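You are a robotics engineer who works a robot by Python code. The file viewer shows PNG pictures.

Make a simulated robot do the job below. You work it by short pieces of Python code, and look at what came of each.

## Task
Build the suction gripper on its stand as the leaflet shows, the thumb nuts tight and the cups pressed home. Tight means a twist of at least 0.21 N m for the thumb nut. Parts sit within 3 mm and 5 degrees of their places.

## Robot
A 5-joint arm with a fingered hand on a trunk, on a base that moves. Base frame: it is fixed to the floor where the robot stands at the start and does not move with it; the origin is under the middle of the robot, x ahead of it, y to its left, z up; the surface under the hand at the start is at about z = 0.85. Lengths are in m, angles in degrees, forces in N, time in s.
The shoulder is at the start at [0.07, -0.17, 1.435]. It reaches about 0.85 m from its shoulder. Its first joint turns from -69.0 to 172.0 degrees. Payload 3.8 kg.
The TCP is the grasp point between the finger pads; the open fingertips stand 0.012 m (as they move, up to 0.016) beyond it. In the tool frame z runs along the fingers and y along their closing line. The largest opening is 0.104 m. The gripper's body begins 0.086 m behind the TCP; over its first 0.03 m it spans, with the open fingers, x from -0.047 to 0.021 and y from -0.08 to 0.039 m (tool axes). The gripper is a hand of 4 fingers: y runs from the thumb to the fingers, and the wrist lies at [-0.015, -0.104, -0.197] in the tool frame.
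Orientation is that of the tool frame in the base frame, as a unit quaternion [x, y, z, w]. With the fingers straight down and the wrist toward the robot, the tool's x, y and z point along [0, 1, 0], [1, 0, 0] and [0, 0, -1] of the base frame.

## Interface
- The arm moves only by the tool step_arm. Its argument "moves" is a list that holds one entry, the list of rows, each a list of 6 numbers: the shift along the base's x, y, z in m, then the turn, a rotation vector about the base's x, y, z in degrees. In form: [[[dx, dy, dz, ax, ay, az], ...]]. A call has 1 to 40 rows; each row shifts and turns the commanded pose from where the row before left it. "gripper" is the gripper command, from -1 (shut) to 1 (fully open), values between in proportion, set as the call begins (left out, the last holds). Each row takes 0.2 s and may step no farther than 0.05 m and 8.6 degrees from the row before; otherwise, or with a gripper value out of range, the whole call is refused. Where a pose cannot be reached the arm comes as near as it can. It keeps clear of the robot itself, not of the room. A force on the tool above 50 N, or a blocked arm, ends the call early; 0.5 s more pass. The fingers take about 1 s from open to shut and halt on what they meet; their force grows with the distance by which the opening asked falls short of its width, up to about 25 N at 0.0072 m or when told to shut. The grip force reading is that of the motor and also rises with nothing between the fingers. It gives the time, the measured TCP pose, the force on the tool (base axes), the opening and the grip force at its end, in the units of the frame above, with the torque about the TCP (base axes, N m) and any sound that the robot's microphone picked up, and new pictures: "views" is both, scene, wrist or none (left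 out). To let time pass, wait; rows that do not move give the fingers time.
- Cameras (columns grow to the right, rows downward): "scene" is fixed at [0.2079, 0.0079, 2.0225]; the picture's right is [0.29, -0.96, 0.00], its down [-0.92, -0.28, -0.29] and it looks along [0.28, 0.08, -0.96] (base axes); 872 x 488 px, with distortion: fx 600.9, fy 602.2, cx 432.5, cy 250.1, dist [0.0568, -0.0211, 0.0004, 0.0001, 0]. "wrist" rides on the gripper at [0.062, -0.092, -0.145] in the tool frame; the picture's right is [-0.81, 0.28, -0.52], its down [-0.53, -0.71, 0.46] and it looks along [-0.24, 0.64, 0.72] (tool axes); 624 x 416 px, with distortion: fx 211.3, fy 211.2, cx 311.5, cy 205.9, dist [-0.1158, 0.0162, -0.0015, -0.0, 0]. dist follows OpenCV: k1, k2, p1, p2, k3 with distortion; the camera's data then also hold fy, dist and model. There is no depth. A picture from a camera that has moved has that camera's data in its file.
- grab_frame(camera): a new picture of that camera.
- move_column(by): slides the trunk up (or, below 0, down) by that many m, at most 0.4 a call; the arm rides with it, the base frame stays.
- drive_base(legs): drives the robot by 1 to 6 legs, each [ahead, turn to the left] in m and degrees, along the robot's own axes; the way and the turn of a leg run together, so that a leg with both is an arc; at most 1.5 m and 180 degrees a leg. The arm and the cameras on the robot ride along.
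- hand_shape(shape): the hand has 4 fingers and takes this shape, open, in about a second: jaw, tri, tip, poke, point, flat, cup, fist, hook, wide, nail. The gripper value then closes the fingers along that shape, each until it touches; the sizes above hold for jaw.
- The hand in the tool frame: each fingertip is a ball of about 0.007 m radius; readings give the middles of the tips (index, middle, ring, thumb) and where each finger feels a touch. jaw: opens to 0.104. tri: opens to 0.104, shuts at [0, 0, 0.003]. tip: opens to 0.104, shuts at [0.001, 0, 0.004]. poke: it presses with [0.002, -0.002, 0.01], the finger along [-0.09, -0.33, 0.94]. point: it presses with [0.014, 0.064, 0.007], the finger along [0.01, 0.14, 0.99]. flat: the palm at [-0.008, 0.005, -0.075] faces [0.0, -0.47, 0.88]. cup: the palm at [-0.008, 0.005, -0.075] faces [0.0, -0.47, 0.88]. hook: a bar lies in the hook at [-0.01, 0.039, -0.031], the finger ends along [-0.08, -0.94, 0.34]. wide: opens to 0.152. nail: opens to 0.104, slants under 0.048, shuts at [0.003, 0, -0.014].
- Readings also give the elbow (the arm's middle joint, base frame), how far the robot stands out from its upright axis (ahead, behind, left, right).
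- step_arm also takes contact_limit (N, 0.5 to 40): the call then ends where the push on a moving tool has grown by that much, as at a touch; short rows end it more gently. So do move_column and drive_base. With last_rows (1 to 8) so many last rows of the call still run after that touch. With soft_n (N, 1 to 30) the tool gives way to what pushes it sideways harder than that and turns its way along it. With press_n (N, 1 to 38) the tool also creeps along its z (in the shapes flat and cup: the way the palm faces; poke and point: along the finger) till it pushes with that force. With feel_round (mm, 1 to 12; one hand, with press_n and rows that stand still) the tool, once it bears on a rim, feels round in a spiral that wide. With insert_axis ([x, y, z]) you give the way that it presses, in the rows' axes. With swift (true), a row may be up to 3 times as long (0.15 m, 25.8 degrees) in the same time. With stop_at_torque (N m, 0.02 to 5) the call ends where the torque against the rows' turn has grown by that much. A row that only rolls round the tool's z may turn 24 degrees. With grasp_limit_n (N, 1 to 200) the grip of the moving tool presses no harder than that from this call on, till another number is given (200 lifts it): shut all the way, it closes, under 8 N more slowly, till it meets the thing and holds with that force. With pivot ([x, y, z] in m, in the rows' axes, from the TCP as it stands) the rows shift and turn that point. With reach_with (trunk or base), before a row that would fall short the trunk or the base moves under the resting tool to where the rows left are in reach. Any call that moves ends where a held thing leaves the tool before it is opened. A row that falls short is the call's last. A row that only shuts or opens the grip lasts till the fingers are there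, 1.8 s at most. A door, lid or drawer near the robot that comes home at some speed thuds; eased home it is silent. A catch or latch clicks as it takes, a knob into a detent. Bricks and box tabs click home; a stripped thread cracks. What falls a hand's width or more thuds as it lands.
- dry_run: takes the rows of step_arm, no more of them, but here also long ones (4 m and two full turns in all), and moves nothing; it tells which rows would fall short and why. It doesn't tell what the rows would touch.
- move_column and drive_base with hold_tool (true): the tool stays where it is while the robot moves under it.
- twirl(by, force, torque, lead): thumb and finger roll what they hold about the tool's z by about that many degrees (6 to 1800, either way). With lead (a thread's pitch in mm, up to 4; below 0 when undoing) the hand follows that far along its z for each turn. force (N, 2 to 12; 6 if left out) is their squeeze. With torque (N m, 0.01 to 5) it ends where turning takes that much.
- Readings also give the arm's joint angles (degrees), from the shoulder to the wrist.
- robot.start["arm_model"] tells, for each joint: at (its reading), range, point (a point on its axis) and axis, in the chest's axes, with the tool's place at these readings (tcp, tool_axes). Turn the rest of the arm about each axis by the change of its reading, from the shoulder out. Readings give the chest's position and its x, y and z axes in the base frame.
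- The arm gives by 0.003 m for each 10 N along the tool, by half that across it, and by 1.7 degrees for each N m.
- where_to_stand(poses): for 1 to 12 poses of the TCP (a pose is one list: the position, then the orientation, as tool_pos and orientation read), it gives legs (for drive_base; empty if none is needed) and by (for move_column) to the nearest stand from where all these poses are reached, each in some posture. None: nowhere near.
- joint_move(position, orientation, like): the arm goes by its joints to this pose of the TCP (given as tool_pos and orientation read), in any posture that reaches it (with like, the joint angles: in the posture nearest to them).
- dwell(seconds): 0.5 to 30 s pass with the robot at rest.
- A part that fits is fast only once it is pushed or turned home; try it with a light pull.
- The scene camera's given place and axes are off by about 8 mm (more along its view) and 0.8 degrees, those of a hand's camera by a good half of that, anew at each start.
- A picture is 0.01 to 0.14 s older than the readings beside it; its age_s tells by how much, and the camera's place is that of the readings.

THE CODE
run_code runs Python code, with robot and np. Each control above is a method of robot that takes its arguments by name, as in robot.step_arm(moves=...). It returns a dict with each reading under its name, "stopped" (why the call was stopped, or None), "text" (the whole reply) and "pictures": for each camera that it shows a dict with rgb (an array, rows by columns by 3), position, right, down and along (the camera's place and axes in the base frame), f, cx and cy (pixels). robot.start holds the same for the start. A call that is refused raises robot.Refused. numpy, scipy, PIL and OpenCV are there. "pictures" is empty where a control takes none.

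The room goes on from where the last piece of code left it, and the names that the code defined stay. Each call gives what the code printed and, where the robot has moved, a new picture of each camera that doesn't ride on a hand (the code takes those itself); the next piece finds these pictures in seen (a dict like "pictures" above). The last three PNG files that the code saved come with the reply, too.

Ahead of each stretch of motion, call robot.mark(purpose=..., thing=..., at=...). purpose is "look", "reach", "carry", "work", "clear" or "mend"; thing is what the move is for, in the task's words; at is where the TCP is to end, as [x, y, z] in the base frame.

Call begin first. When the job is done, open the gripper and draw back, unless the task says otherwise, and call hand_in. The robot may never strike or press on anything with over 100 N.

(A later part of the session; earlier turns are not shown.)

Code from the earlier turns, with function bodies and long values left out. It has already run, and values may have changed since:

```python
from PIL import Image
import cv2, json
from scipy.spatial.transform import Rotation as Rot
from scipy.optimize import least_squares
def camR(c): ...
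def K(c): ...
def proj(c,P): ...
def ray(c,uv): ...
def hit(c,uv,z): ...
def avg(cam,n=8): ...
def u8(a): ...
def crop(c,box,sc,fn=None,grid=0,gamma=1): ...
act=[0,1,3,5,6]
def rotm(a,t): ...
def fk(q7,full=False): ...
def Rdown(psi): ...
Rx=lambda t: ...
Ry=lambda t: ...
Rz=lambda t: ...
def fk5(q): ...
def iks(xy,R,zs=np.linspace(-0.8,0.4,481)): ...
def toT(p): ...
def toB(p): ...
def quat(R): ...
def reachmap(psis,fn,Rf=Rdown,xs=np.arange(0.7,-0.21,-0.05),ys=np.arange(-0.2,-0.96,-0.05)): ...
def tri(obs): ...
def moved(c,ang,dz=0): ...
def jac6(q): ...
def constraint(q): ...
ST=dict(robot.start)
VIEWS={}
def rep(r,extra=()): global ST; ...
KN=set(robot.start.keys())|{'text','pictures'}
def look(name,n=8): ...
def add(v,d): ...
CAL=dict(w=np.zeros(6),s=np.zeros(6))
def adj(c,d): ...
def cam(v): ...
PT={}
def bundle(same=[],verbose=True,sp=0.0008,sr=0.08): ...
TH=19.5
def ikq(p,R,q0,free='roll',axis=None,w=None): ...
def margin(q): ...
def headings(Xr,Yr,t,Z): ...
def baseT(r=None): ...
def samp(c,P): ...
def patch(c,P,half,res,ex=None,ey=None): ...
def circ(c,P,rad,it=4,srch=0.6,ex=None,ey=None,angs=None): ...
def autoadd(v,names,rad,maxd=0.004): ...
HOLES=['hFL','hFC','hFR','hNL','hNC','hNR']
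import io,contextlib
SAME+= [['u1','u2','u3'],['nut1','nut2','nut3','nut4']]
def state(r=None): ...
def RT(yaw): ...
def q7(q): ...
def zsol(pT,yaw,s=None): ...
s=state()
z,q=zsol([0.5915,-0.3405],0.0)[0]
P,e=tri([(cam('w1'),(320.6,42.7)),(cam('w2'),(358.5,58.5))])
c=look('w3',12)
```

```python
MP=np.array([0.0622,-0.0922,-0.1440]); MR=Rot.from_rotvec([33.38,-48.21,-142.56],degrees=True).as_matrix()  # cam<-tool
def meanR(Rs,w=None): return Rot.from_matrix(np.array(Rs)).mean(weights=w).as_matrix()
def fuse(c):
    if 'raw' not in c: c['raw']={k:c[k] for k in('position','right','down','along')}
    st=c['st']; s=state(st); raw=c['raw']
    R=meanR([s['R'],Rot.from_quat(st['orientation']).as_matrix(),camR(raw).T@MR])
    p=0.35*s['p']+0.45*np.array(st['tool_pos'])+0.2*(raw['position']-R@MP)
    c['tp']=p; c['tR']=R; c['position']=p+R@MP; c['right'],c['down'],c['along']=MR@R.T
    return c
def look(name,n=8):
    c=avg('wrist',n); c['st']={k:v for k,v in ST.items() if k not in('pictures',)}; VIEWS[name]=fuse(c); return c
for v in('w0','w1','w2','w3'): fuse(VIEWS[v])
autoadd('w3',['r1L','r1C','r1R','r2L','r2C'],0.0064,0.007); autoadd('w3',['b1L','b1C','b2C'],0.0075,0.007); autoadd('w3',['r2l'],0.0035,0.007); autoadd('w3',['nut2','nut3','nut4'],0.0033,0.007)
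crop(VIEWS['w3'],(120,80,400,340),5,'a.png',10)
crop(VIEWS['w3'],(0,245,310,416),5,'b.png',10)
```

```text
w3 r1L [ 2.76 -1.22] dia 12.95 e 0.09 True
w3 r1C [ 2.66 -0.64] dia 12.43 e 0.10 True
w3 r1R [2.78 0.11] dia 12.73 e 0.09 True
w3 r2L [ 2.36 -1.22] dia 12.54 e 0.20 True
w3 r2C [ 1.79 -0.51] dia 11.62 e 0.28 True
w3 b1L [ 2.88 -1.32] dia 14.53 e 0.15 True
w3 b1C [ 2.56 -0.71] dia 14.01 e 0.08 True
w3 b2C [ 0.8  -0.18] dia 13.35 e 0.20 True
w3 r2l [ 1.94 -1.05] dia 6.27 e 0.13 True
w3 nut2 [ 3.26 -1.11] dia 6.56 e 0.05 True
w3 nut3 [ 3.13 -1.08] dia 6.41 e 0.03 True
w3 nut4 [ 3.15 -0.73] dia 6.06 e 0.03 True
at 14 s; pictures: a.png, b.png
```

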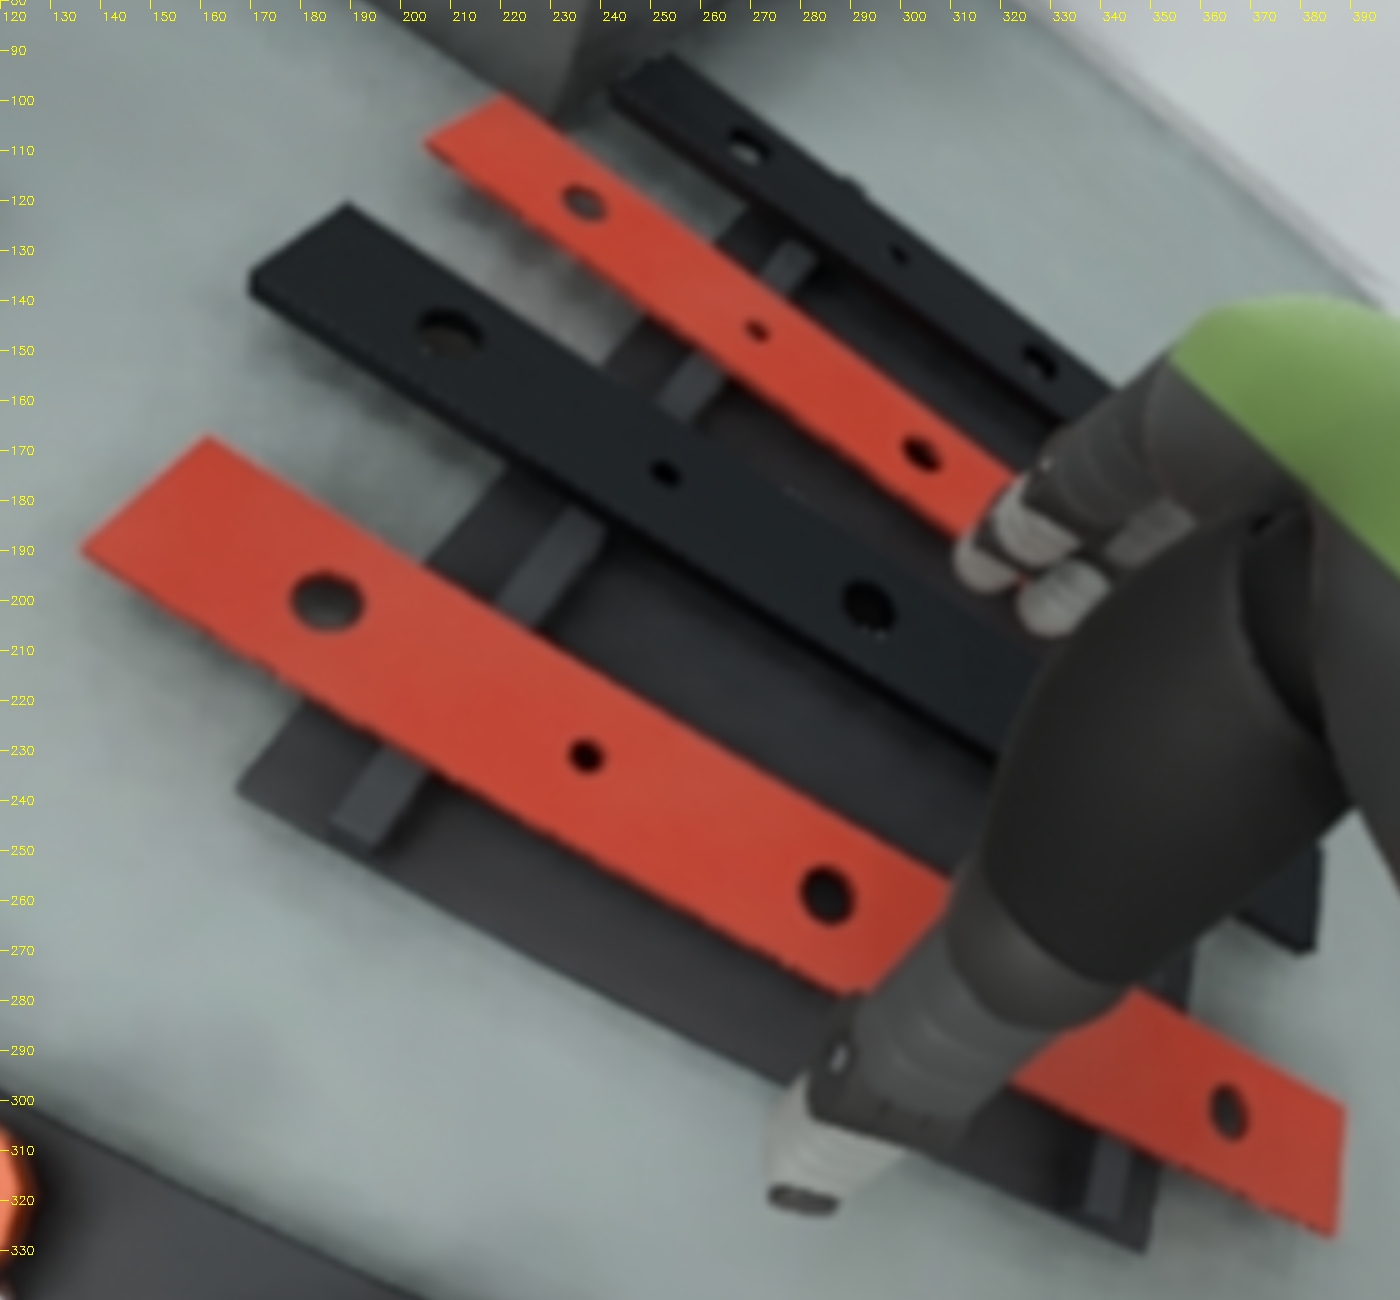

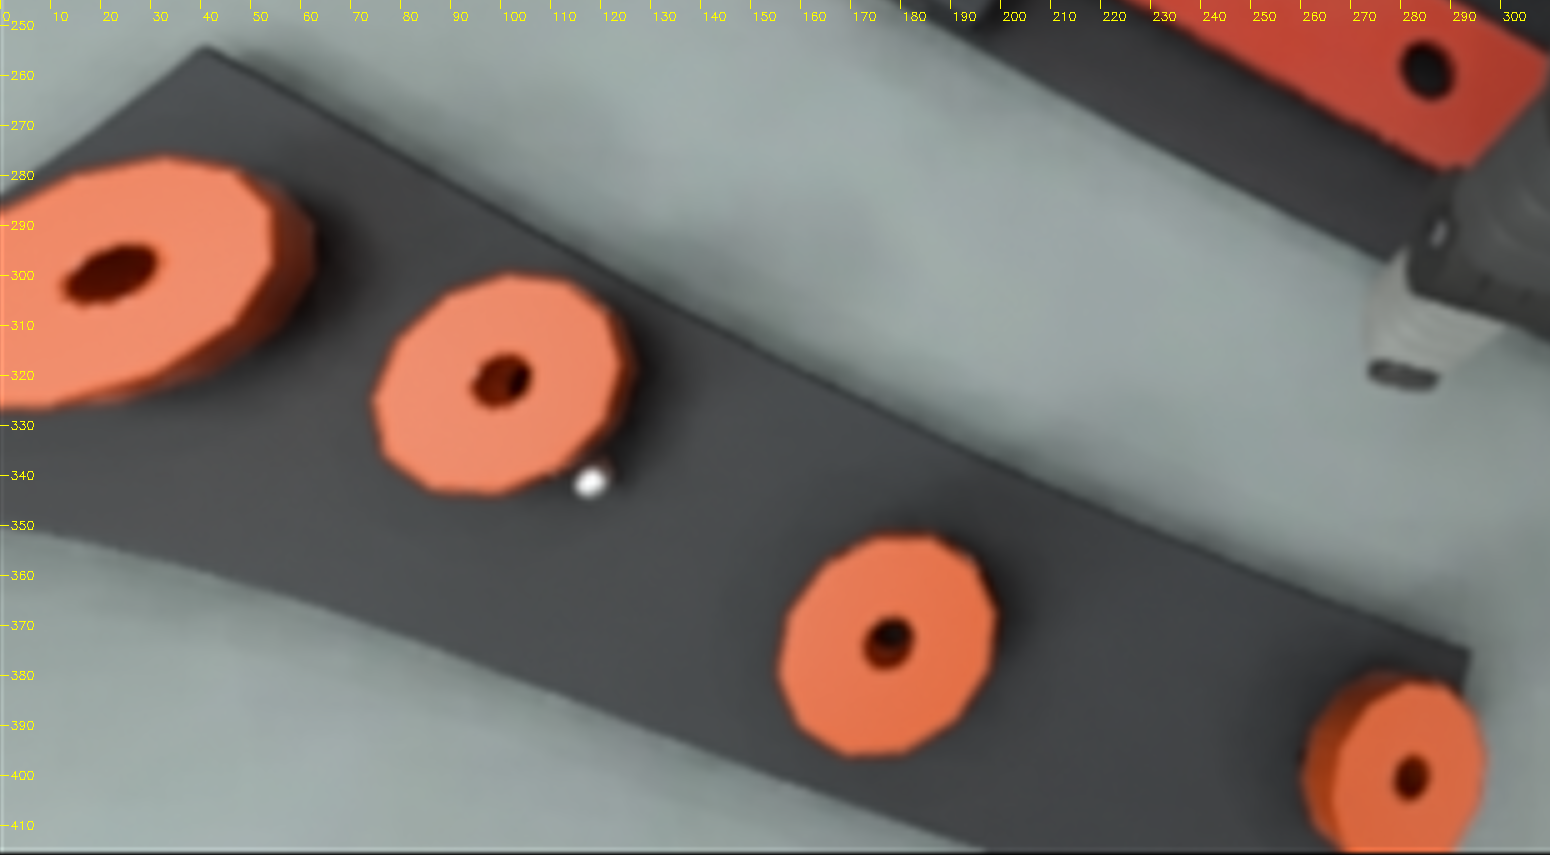

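```python
add('w3',dict(nut1=(22.2,299.8),r2cFL=(220.6,98.3),r2cNL=(204.2,108.2),b1cFL=(189.6,120.2),rackFL=(166.6,238.4),rackFR=(349.4,331),b2l=(299.7,131)))
keys,sd=bundle(SAME,sp=0.001,sr=0.06)
for v in('w0','w1','w2','w3'):
    c=VIEWS[v]; print(v,'dv',toT(camR(c).T@c['dv'][:3])*1e3,np.degrees(c['dv'][3:]))
for k in ['hFL','hFC','hFR','hNL','hNC','hNR','r1L','r1C','r1R','b1C','r2C','b2C','nut1','nut2','tNR','tFR','u1','g1','sNLt','rackFL']: print(k,(toT(PT[k])*1e3).round(1))
c=cam('w3'); box=(260,160,360,340); sc=6; im=crop(c,box,sc)
def dot(im,c,P,box,sc,col=(255,255,0),rad=None):
    uv=proj(c,P); x,y=(uv-box[:2])*sc
    rr=2 if rad is None else rad*c['f']/np.linalg.norm(P-c['position'])*sc
    cv2.circle(im,(int(x*16),int(y*16)),int(rr*16),col,1,cv2.LINE_AA,4)
for t in ST['fingertips']: dot(im,c,c['tp']+c['tR']@t,box,sc,rad=0.007)
Image.fromarray(im).save('a.png')
v,A,B,G=patch(c,PT['r1C']+toB([0.03,0.07,0]),(0.07,0.1),0.0002); Image.fromarray(u8(v)).save('b.png')
def edges(c,P,ax,span,res=0.0001,along=None,n=15,L=0.01):
    t=np.arange(-span,span,res); G=P+t[:,None,None]*ax+np.linspace(-L,L,n)[None,:,None]*along
    v=samp(c,G).mean(1); g=np.linalg.norm(np.gradient(v,axis=0),axis=1)
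    k=[i for i in range(1,len(t)-1) if g[i]>g[i-1] and g[i]>=g[i+1] and g[i]>0.15*g.max()]
    return [(round(t[i]*1e3,2),round(g[i],1)) for i in k]
EX=toB([1,0,0]); EY=toB([0,1,0]); EZ=np.array([0,0,1.])
print('red',edges(c,PT['r1C']+0.135*EY,EX,0.025,along=EY)); print('blk',edges(c,PT['b1C']+0.135*EY,EX,0.025,along=EY))
print('red end',edges(c,PT['r1C']+0.155*EY,EY,0.01,along=EX),edges(c,PT['r1C']-0.155*EY,EY,0.01,along=EX))
print('rail',edges(cam('w1'),PT['hNC']-0.09*EY,EX,0.025,along=EY),edges(cam('w2'),PT['hNC']-0.09*EY,EX,0.025,along=EY))
print('redS',edges(cam('S'),PT['r1C']+0.135*EY,EX,0.025,along=EY))
```

```text
S rms 0.19 [('r2cFL', [0.0, -0.9]), ('tNL', [-0.8, -0.4])]
w0 rms 0.18 []
w1 rms 0.18 []
w2 rms 0.16 []
w3 rms 0.08 []
w [ 3.4938  3.7146 -0.6372] [-0.3504 -0.0391 -0.1981] sd [2.0942 2.097  2.4586] [0.1408 0.1265 0.1629]
s [3.6901 5.651  2.6574] [ 1.1233 -0.7452 -0.0787]
w0 dv [ 0.2816 -0.3722 -0.0419] [-0.0247  0.0438  0.046 ]
w1 dv [ 0.1949 -0.1305  0.7085] [0.0413 0.015  0.0144]
w2 dv [ 0.7347  0.0467 -1.0103] [-0.0335 -0.0445 -0.0457]
w3 dv [-1.156   0.6057  0.4096] [ 0.0103 -0.0153 -0.0192]
hFL [610.2 180.7 933.1]
hFC [609.7  65.9 933.1]
hFR [609.2 -48.9 933.1]
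hNL [520.3 181.1 933.1]
hNC [519.8  66.2 933.1]
hNR [519.4 -48.6 933.1]
r1L [ 593.4 -228.3  870.1]
r1C [ 592.9 -343.1  870. ]
r1R [ 592.4 -457.9  870. ]
b1C [ 662.4 -323.7  874.6]
r2C [ 725.1 -319.9  870. ]
b2C [ 791.4 -341.   874.6]
nut1 [ 473.7 -193.   874.4]
nut2 [ 480.4 -237.4  874.3]
tNR [519.4   8.9 958.4]
tFR [609.7   8.2 958.3]
u1 [460.7 468.3 880.5]
g1 [532.4 468.  879.6]
sNLt [635.7 454.3 918.8]
rackFL [ 558.7 -233.4  852.1]
red [(np.float64(-23.1), np.float64(0.8)), (np.float64(-20.5), np.float64(1.3)), (np.float64(-16.3), np.float64(3.3)), (np.float64(18.4), np.float64(3.0))]
blk [(np.float64(-20.6), np.float64(4.1)), (np.float64(-16.2), np.float64(0.9)), (np.float64(17.8), np.float64(4.9))]
red end [(np.float64(-1.4), np.float64(5.1))] [(np.float64(0.6), np.float64(2.7))]
rail [(np.float64(-17.6), np.float64(5.7)), (np.float64(-14.9), np.float64(2.6)), (np.float64(14.8), np.float64(12.4)), (np.float64(19.3), np.float64(4.8))] [(np.float64(-17.7), np.float64(5.3)), (np.float64(13.7), np.float64(10.3)), (np.float64(18.8), np.float64(5.0)), (np.float64(23.8), np.float64(2.0))]
redS [(np.float64(-22.9), np.float64(0.6)), (np.float64(-18.4), np.float64(1.9)), (np.float64(-16.0), np.float64(1.7)), (np.float64(17.9), np.float64(1.7))]
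at 14 s; pictures: a.png, b.png
```

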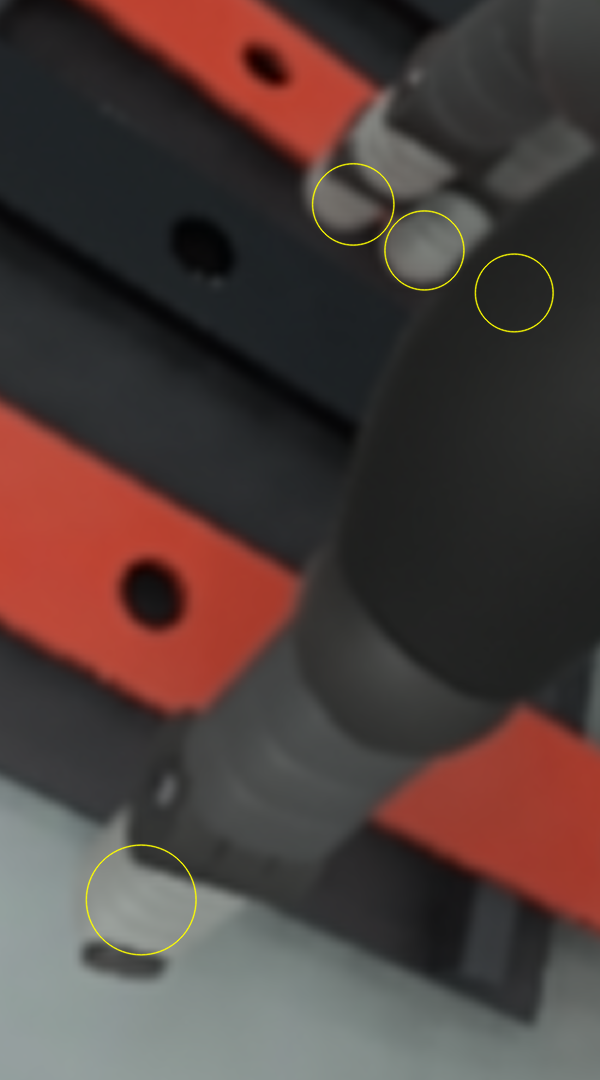

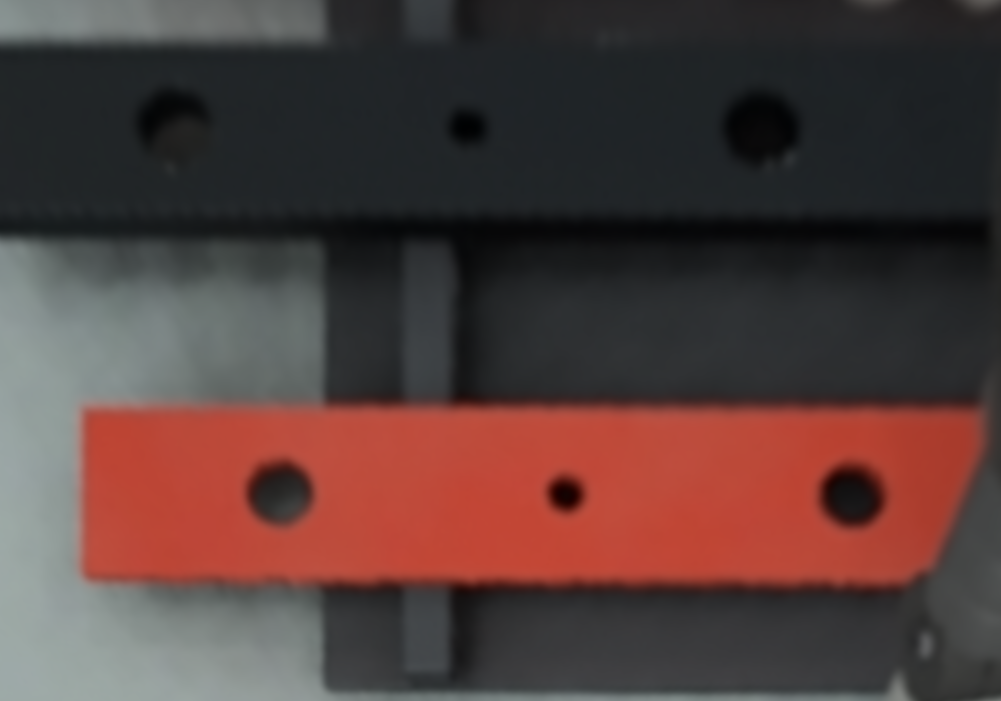

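```python
def G(w): return float(np.clip(w/0.052-1,-1,1))
d=toB([0.0012,-0.0033,-0.020])
r=rep(robot.step_arm(moves=[[list(d/4)+[0,0,-0.06]]*4],gripper=G(0.05))); print(r['text'])
```

```text
t15.7 T [ 0.5948 -0.3442  0.9058] yaw 0.13 tilt [0.3  0.77] F [ 0.7 -0.2  0.3] M [-0.01  0.    0.02] w 0.0471 gf 0.1 stop None
   q [-23.1  38.6 105.8 -66.9  76.2] base [0.1807, -0.3406, 75.4] chest [0.1776, -0.3428, 1.4347] {"joints allow a turn about the tool's z of": [0.0, 0.0]}
t: 15.7
tool_pos: [0.6756, -0.1259, 0.9058]
orientation: [0.576, 0.817, -0.004, -0.006]
ft_force: [0.7, 0.0, 0.3]
ft_torque: [-0.01, 0.0, 0.02]
gripper_width: 0.0471
finger_force: 0.1
shape: jaw
fingertips: [[0.0062, 0.0303, 0.0044], [-0.011, 0.0334, 0.0039], [-0.0269, 0.0334, 0.0001], [0.0, -0.0272, 0.0033]]
joint angles: [-23.1, 38.6, 0.0, 105.8, 0.0, -66.9, 76.2]
elbow: [0.5431, -0.4475, 1.1774]
joints allow a turn about the tool's z of: [0.0, 0.0]
trunk travel left (down, up): [-0.887, 0.053]
robot x, y, heading: [0.1807, -0.3406, 75.4]
stands out: [0.381, 0.272, 0.309, 0.498]
chest position: [0.1776, -0.3428, 1.4347]
chest axes: [[0.2565, 0.9666, 0.0001], [-0.9666, 0.2565, 0.0002], [0.0002, -0.0001, 1.0]]
at 16 s; pictures: scene
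```

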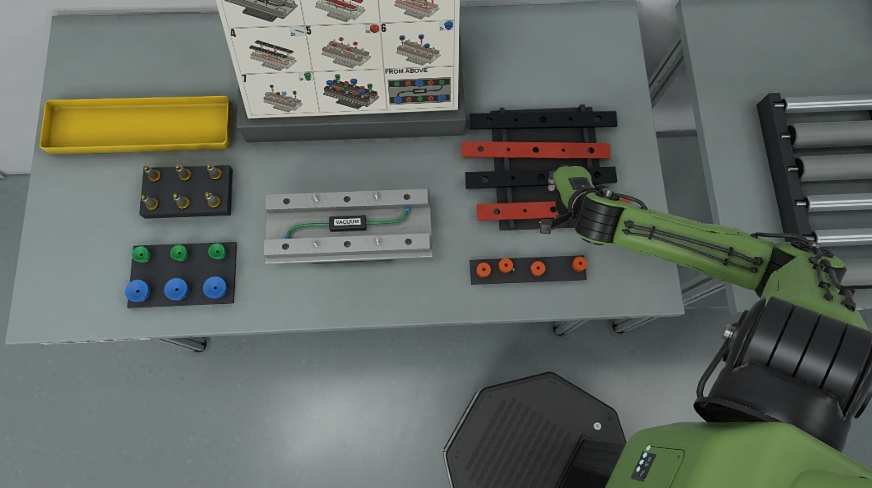

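```python
r=rep(robot.move_column(by=-0.0365,contact_limit=6))
c=look('w4',8); crop(c,(120,100,440,340),4,'a.png',20)
autoadd('w4',['r1L','r1C','r2L'],0.0064,0.007); autoadd('w4',['b1L'],0.0075,0.007); print(toT(c['tp']))
```

```text
t18.6 T [ 0.5955 -0.3447  0.8688] yaw 0.13 tilt [0.14 0.8 ] F [-0.5 -0.6  0.2] M [0.04 0.01 0.  ] w 0.049 gf 0.1 stop None
   q [-23.1  38.5 105.5 -66.7  76.1] base [0.1807, -0.3406, 75.4] chest [0.1767, -0.3432, 1.3986] {'touch': [None, [-0.0109, 0.0526, -0.0064], None, None]}
w4 r1L [ 0.88 -0.86] dia 13.18 e 0.08 True
w4 r1C [ 0.83 -0.5 ] dia 12.73 e 0.07 True
w4 r2L [ 0.29 -1.01] dia 13.29 e 0.15 True
w4 b1L [ 0.7  -1.33] dia 14.99 e 0.19 True
[ 0.5951 -0.3455  0.8689]
at 19 s; pictures: scene, a.png
```

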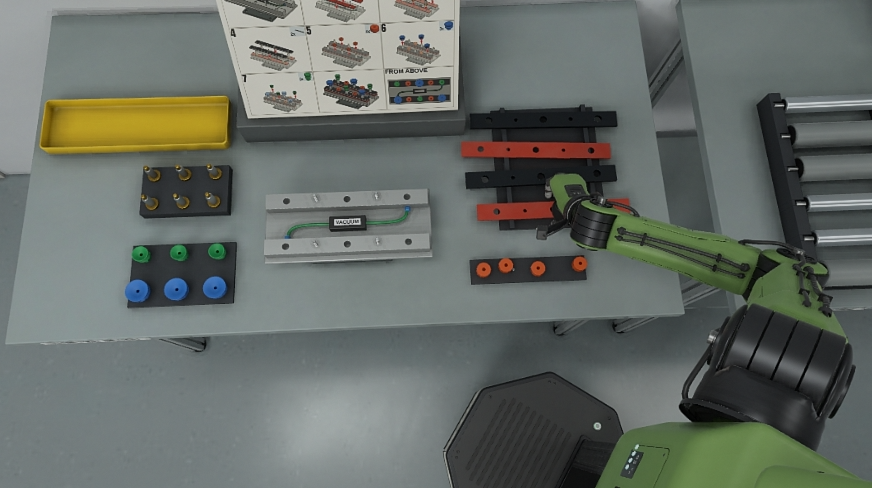

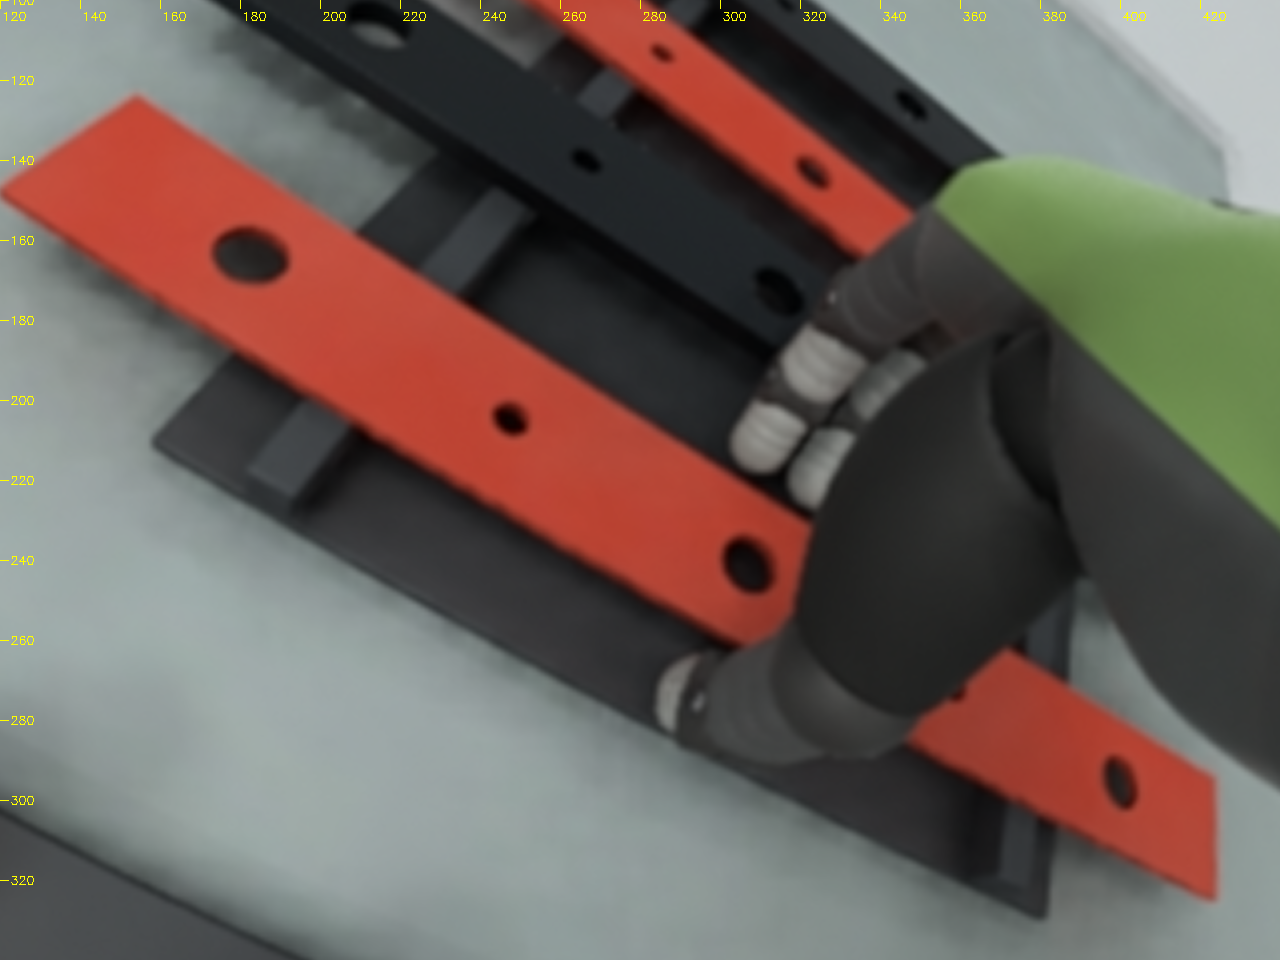

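```python
d=toB([-0.0028,0.0012,0.0035])
r=rep(robot.step_arm(moves=[[list(d)+[0,0,0]]]))
r=rep(robot.step_arm(moves=[[[0]*6]],gripper=-1,grasp_limit_n=12)); print(r['fingertips'])
c=look('w5',8); crop(c,(100,100,440,340),4,'a.png',20)
```

```text
t19.2 T [ 0.5919 -0.3439  0.8722] yaw 0.20 tilt [0.3  0.77] F [-0.4  0.4  0.1] M [-0.01 -0.01 -0.01] w 0.0492 gf 0.0 stop None
   q [-23.3  38.6 106.4 -67.4  76.3] base [0.1807, -0.3406, 75.4] chest [0.1766, -0.3432, 1.3987] {"joints allow a turn about the tool's z of": [0.0, 0.0]}
t20.5 T [ 0.5918 -0.3437  0.8722] yaw 0.20 tilt [0.3  0.77] F [ 1.  -0.4 -0.2] M [-0.05 -0.01  0.05] w 0.0302 gf 12.1 stop None
   q [-23.3  38.6 106.4 -67.4  76.3] base [0.1807, -0.3406, 75.4] chest [0.1767, -0.3431, 1.3987] {'mean force': [0.1, 0.11, 0.06], 'touch': [[0.0058, 0.0146, 0.0034], [-0.0113, 0.0153, 0.0042], [-0.0275, 0.0139, 0.0027], [-0.0003, -0.019, 0.0032]], "joints allow a turn about the tool's z of": [0.0, 0.0]}
[[0.0056, 0.0202, 0.0039], [-0.0107, 0.0208, 0.0033], [-0.028, 0.0195, 0.0006], [0.0013, -0.0244, 0.0023]]
at 21 s; pictures: scene, a.png
```

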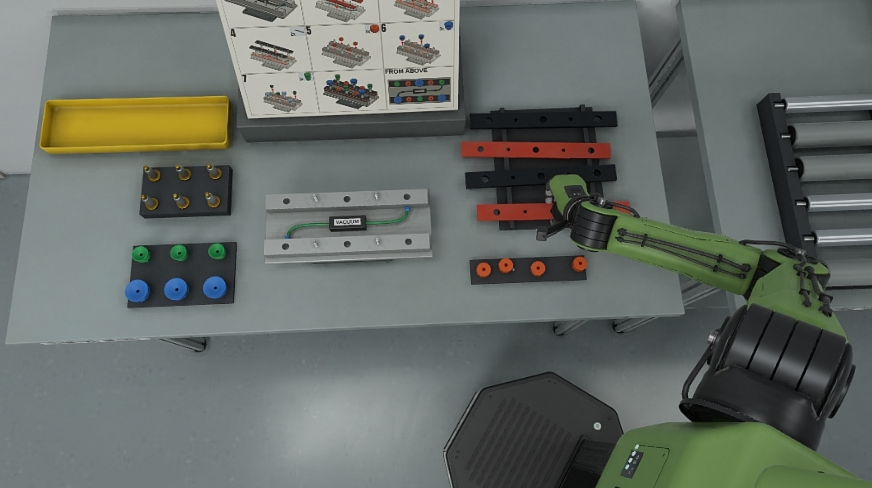

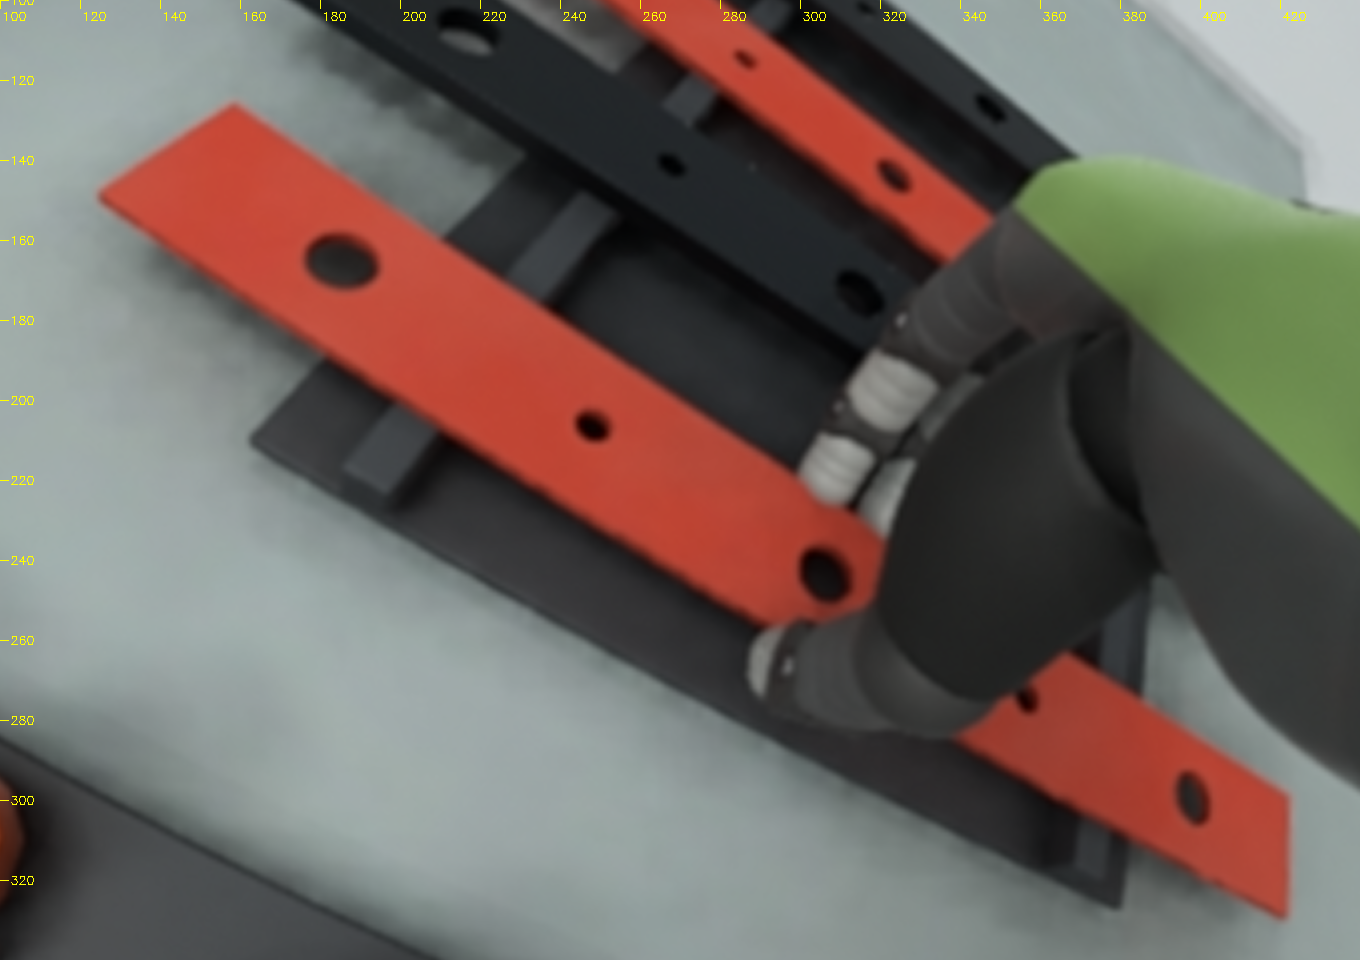

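```python
def toolcam(c):
    """the wrist picture with its pose in the tool frame"""
    o=dict(c); o['position']=MP.copy(); o['right'],o['down'],o['along']=MR; return adj(o,CAL['w'])
BX=np.array([0.115,0.0575,0,-0.0575,-0.115])
def barfit(c,x0=None,rb=0.0064,rs=0.0035,use=(0,1,2,3,4),show=True):
    """bar's top face in the tool frame: centre, pitch (about y), yaw (about z)"""
    tc=toolcam(c); x=np.array([0,-0.002,0.002,0,0]) if x0 is None else np.array(x0,float)
    def pose(x): return x[:3],Rz(x[4])@Ry(x[3])
    for it in range(3):
        p,R=pose(x); uv=[]; info=[]
        for i in use:
            angs=None
            if i==3: angs=np.arange(110,330,8)
            P,r_,e=circ(tc,p+R[:,0]*BX[i],rs if i in(1,3) else rb,ex=R[:,0],ey=R[:,1],angs=angs); uv.append(proj(tc,P)); info.append((round(2e3*r_,1),round(e,2)))
        uv=np.array(uv); w=np.array([0.3 if i==3 else 1 for i in use])[:,None]
        f=lambda x:((proj(tc,pose(x)[0]+BX[list(use),None]*pose(x)[1][:,0])-uv)*w).ravel()
        s=least_squares(f,x,x_scale=[1e-3]*3+[0.3,0.3],loss='soft_l1',f_scale=0.2); x=s.x
    if show: print('bar in tool mm',(x[:3]*1e3).round(2),'pitch %.2f yaw %.2f'%(x[3],x[4]),'res',s.fun.round(2),np.array(info).tolist())
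    return x
bx=barfit(VIEWS['w5'])
def Rof(yaw,pitch=0,roll=0):
    """tool orientation; yaw in bench axes, pitch about the closing line, roll about the tool's x"""
    return RT(yaw)@Ry(pitch)@Rx(roll)
def angles(R):
    M=RT(0).T@R; a=Rot.from_matrix(M).as_euler('ZYX',degrees=True); return -a[0],a[1],a[2]
def solve(s,pT,R,q0,free='roll'):
    q,a,e=ikq(s['C'].T@(toB(pT)-s['cp']),s['C'].T@R,q0,free)
    assert e<0.05,('ik',pT,e)
    return q,a
def at(s,h=None,dz=0,xy=None):
    o=dict(s); o['cp']=s['cp']+[0,0,dz]
    if xy is not None: o['cp']=toB([xy[0],xy[1],o['cp'][2]])
    if h is not None: o['C']=Rz(h+TH); o['h']=h
    o['p']=o['cp']+o['C']@fk5(o['q'])[0]; o['R']=o['C']@fk5(o['q'])[1]; return o
s=state(); print(angles(s['R']))
for h in(86,88,90,92):
    print(h,[(round(z-s['cp'][2],3),q.round(0),constraint(q).round(2)) for z,q in zsol([0.6097,0.066],-0.25,at(s,h))])
```

```text
bar in tool mm [ 0.6  -1.39  2.61] pitch -0.24 yaw 1.80 res [-0.05  0.05  0.06  0.01  0.03 -0.15 -0.03  0.02 -0.02  0.07] [[13.2, 0.07], [6.8, 0.03], [12.8, 0.1], [6.9, 0.06], [13.2, 0.11]]
(np.float64(0.1482860587829523), np.float64(0.2581556010371318), np.float64(0.7807676488823685))
86 [(np.float64(-0.403), array([ 19.,  38.,  82., -95.,  75.]), array([-0.83, -0.46,  0.33,  7.32, -3.44,  2.46]))]
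88 [(np.float64(-0.45), array([ 16.,  38.,  76., -87.,  79.]), array([-0.8 , -0.42,  0.43,  7.74, -3.29,  2.22]))]
90 [(np.float64(-0.487), array([ 13.,  38.,  70., -81.,  82.]), array([-0.78, -0.37,  0.51,  7.99, -3.21,  2.  ]))]
92 [(np.float64(-0.517), array([ 12.,  38.,  65., -76.,  84.]), array([-0.75, -0.32,  0.58,  8.12, -3.18,  1.79]))]
at 21 s; pictures: none, as the robot has not moved
```

```python
from scipy.interpolate import PchipInterpolator
def curve(wps,vmax=0.03,amax=5.0,rnd=0.35,nmin=1):
    """waypoints [X,Y,Z,a,b] -> samples on a path with rounded corners, eased at both ends"""
    W=np.array(wps,float); dense=[W[0]]
    def seg(a,b,n=30): return [a+(b-a)*t for t in np.linspace(0,1,n+1)[1:]]
    cur=W[0]
    for i in range(1,len(W)-1):
        l1=np.linalg.norm((W[i]-W[i-1])[:3]); l2=np.linalg.norm((W[i+1]-W[i])[:3]); rr=rnd*min(l1,l2)
        a=W[i]+(W[i-1]-W[i])*rr/l1; b=W[i]+(W[i+1]-W[i])*rr/l2
        dense+=seg(cur,a); dense+=[(1-t)**2*a+2*t*(1-t)*W[i]+t*t*b for t in np.linspace(0,1,21)[1:]]; cur=b
    dense+=seg(cur,W[-1]); D=np.array(dense); dd=np.diff(D,axis=0)
    ds=np.maximum(np.linalg.norm(dd[:,:3],axis=1)/vmax,np.abs(dd[:,3:]).max(1)/amax)+1e-9; S=np.r_[0,np.cumsum(ds)]
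    n=max(nmin,int(np.ceil(S[-1]))+(2 if S[-1]>0.6 else 0))
    v=np.minimum(1,np.minimum(np.arange(1,n+1),np.arange(n,0,-1))/2.5); t=np.cumsum(v)/v.sum()*S[-1]
    return np.array([np.interp(t,S,D[:,k]) for k in range(D.shape[1])]).T
def plan(wps,free='roll',s=None,vmax=0.03,amax=5.0,rnd=0.35,nmin=1,show=True):
    """free roll: waypoints [X,Y,Z,yaw,pitch]; free yaw: [X,Y,Z,pitch,roll]"""
    s=s or state(); y0,p0_,r0=angles(s['R']); start=list(toT(s['p']))+([y0,p0_] if free=='roll' else [p0_,r0])
    pts=curve([start]+[list(w)+[0]*(5-len(w)) for w in wps],vmax,amax,rnd,nmin)
    q=s['q']; pp,RR=s['p'],s['R']; rows=[]; Qs=[]; yaw=y0; roll=r0
    for w in pts:
        if free=='roll': q,a=solve(s,w[:3],Rof(w[3],w[4],roll),q,'roll'); roll+=a
        else: q,a=solve(s,w[:3],Rof(yaw,w[3],w[4]),q,'yaw'); yaw+=a
        p,R,_,_=fk5(q); p=s['cp']+s['C']@p; R=s['C']@R
        rows.append(np.r_[p-pp,Rot.from_matrix(R@RR.T).as_rotvec(degrees=True)].tolist()); pp,RR=p,R; Qs.append(q)
    A=np.array(rows); mg=min(margin(q) for q in Qs)
    if show: print('plan %d rows, end ypr'%len(rows),np.round(angles(RR),2),'q',q.round(0),'margin %.0f'%mg,'max step %.3f %.1f'%(np.linalg.norm(A[:,:3],axis=1).max(),np.linalg.norm(A[:,3:],axis=1).max()))
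    assert mg>1.5,'joint limit'
    e=dict(s); e.update(q=q,p=pp,R=RR)
    return rows,e
def go(wps,free='roll',vmax=0.03,amax=5.0,rnd=0.35,nmin=1,**kw):
    rows,e=plan(wps,free,None,vmax,amax,rnd,nmin)
    r=robot.step_arm(moves=[rows],**kw); return rep(r)
def rep(r):
    global ST
    ST=r; s=state(r)
    ex={k:v for k,v in r.items() if k not in KN and not k.startswith('joints allow')}
    if 'touch' in ex: ex['touch']=[None if t is None else np.round(np.array(t)*1e3,1).tolist() for t in ex['touch']]
    R=meanR([s['R'],Rot.from_quat(r['orientation']).as_matrix()])
    print('t%.1f'%r['t'],'P',(toT(0.5*(s['p']+r['tool_pos']))*1e3).round(1),'ypr',np.round(angles(R),2),'F',toT(r['ft_force']).round(1),'M',toT(r['ft_torque']).round(2),'w %.1f'%(r['gripper_width']*1e3),'gf',r['finger_force'],'h %.1f Z %.3f'%(s['h'],s['cp'][2]),'STOP '+str(r['stopped']) if r['stopped'] else '',ex if ex else '')
    return r
s=state(); p=toT(s['p'])
rows,e=plan([[p[0],p[1],0.91,0.15,0.26],[0.60,-0.32,0.99,-6,0.2]])
e2=at(e,88); print(toT(e2['p']),angles(e2['R']))
rows2,e3=plan([[0.611,0.0655,0.985,1.55,0.24]],s=e2)
robot.mark(purpose='carry',thing='first red bar',at=toB([0.611,0.0655,0.9375]).tolist())
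r=rep(robot.step_arm(moves=[rows]))
c=look('w6',4); bx=barfit(c,bx)
```

```text
plan 7 rows, end ypr [-6.    0.2  -6.17] q [-19.  46. 125. -92.  83.] margin 19 max step 0.023 2.1
[ 0.4816 -0.0364  0.99  ] (np.float64(26.361665828840618), np.float64(0.19999999999998755), np.float64(-6.174997018255284))
plan 8 rows, end ypr [ 1.55  0.24 -2.79] q [ 14.  40.  83. -91.  78.] margin 21 max step 0.026 4.0
t22.3 P [ 600.3 -319.   990.4] ypr [-6.01  0.31 -6.17] F [-0.2  0.5 -0.2] M [ 0.01 -0.   -0.01] w 20.6 gf 12.3 h 55.6 Z 1.399  {'touch': [[5.9, 11.8, 5.1], [-10.7, 11.1, 2.9], [-26.8, 9.6, 2.5], [-5.3, -21.2, 11.4]]}
bar in tool mm [0.78 0.94 8.1 ] pitch -3.76 yaw 5.02 res [-0.24  2.73  0.13 -0.17  0.28 -4.71 -0.19 -0.39 -0.09  1.35] [[13.8, 1.36], [6.9, 0.35], [13.8, 0.33], [8.2, 0.1], [13.5, 0.23]]
at 22 s; pictures: scene
```

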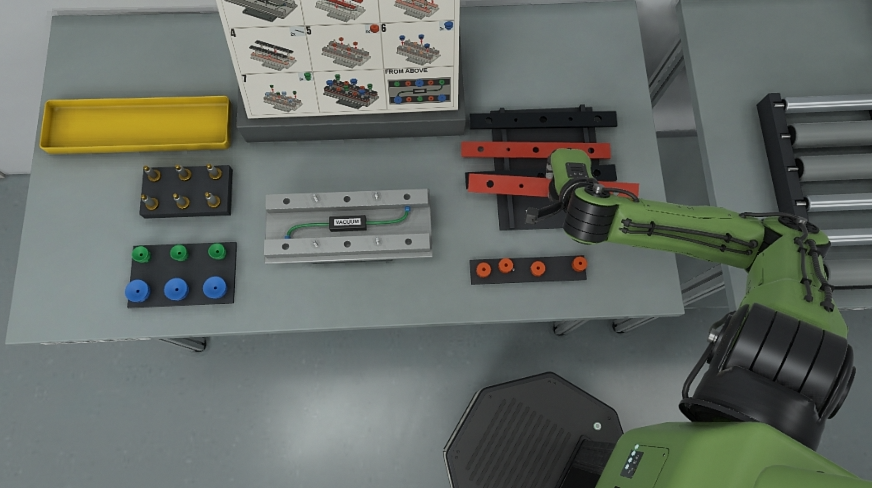

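```python
print(ST['text'])
crop(VIEWS['w6'],(100,100,440,340),4,'a.png',20)
crop(VIEWS['w6'],(260,180,380,300),9,'b.png',20,gamma=0.7)
```

```text
t: 22.3
tool_pos: [0.6724, -0.0999, 0.9907]
orientation: [0.618, 0.784, 0.044, 0.031]
ft_force: [-0.4, 0.4, -0.2]
ft_torque: [0.01, 0.0, -0.01]
gripper_width: 0.0206
finger_force: 12.3
shape: jaw
fingertips: [[0.0059, 0.0168, 0.0039], [-0.0109, 0.0165, 0.0035], [-0.028, 0.016, -0.0004], [0.0003, -0.0207, 0.0032]]
touch: [[0.0059, 0.0118, 0.0051], [-0.0107, 0.0111, 0.0029], [-0.0268, 0.0096, 0.0025], [-0.0053, -0.0212, 0.0114]]
joint angles: [-19.3, 46.0, 0.0, 124.9, 0.0, -91.5, 83.3]
elbow: [0.5824, -0.4292, 1.1658]
joints allow a turn about the tool's z of: [0.0, 0.0]
trunk travel left (down, up): [-0.851, 0.089]
robot x, y, heading: [0.1807, -0.3406, 75.4]
stands out: [0.395, 0.272, 0.309, 0.492]
chest position: [0.1768, -0.3431, 1.3987]
chest axes: [[0.2565, 0.9666, 0.0], [-0.9666, 0.2565, 0.0003], [0.0003, -0.0001, 1.0]]
at 22 s; pictures: a.png, b.png
```

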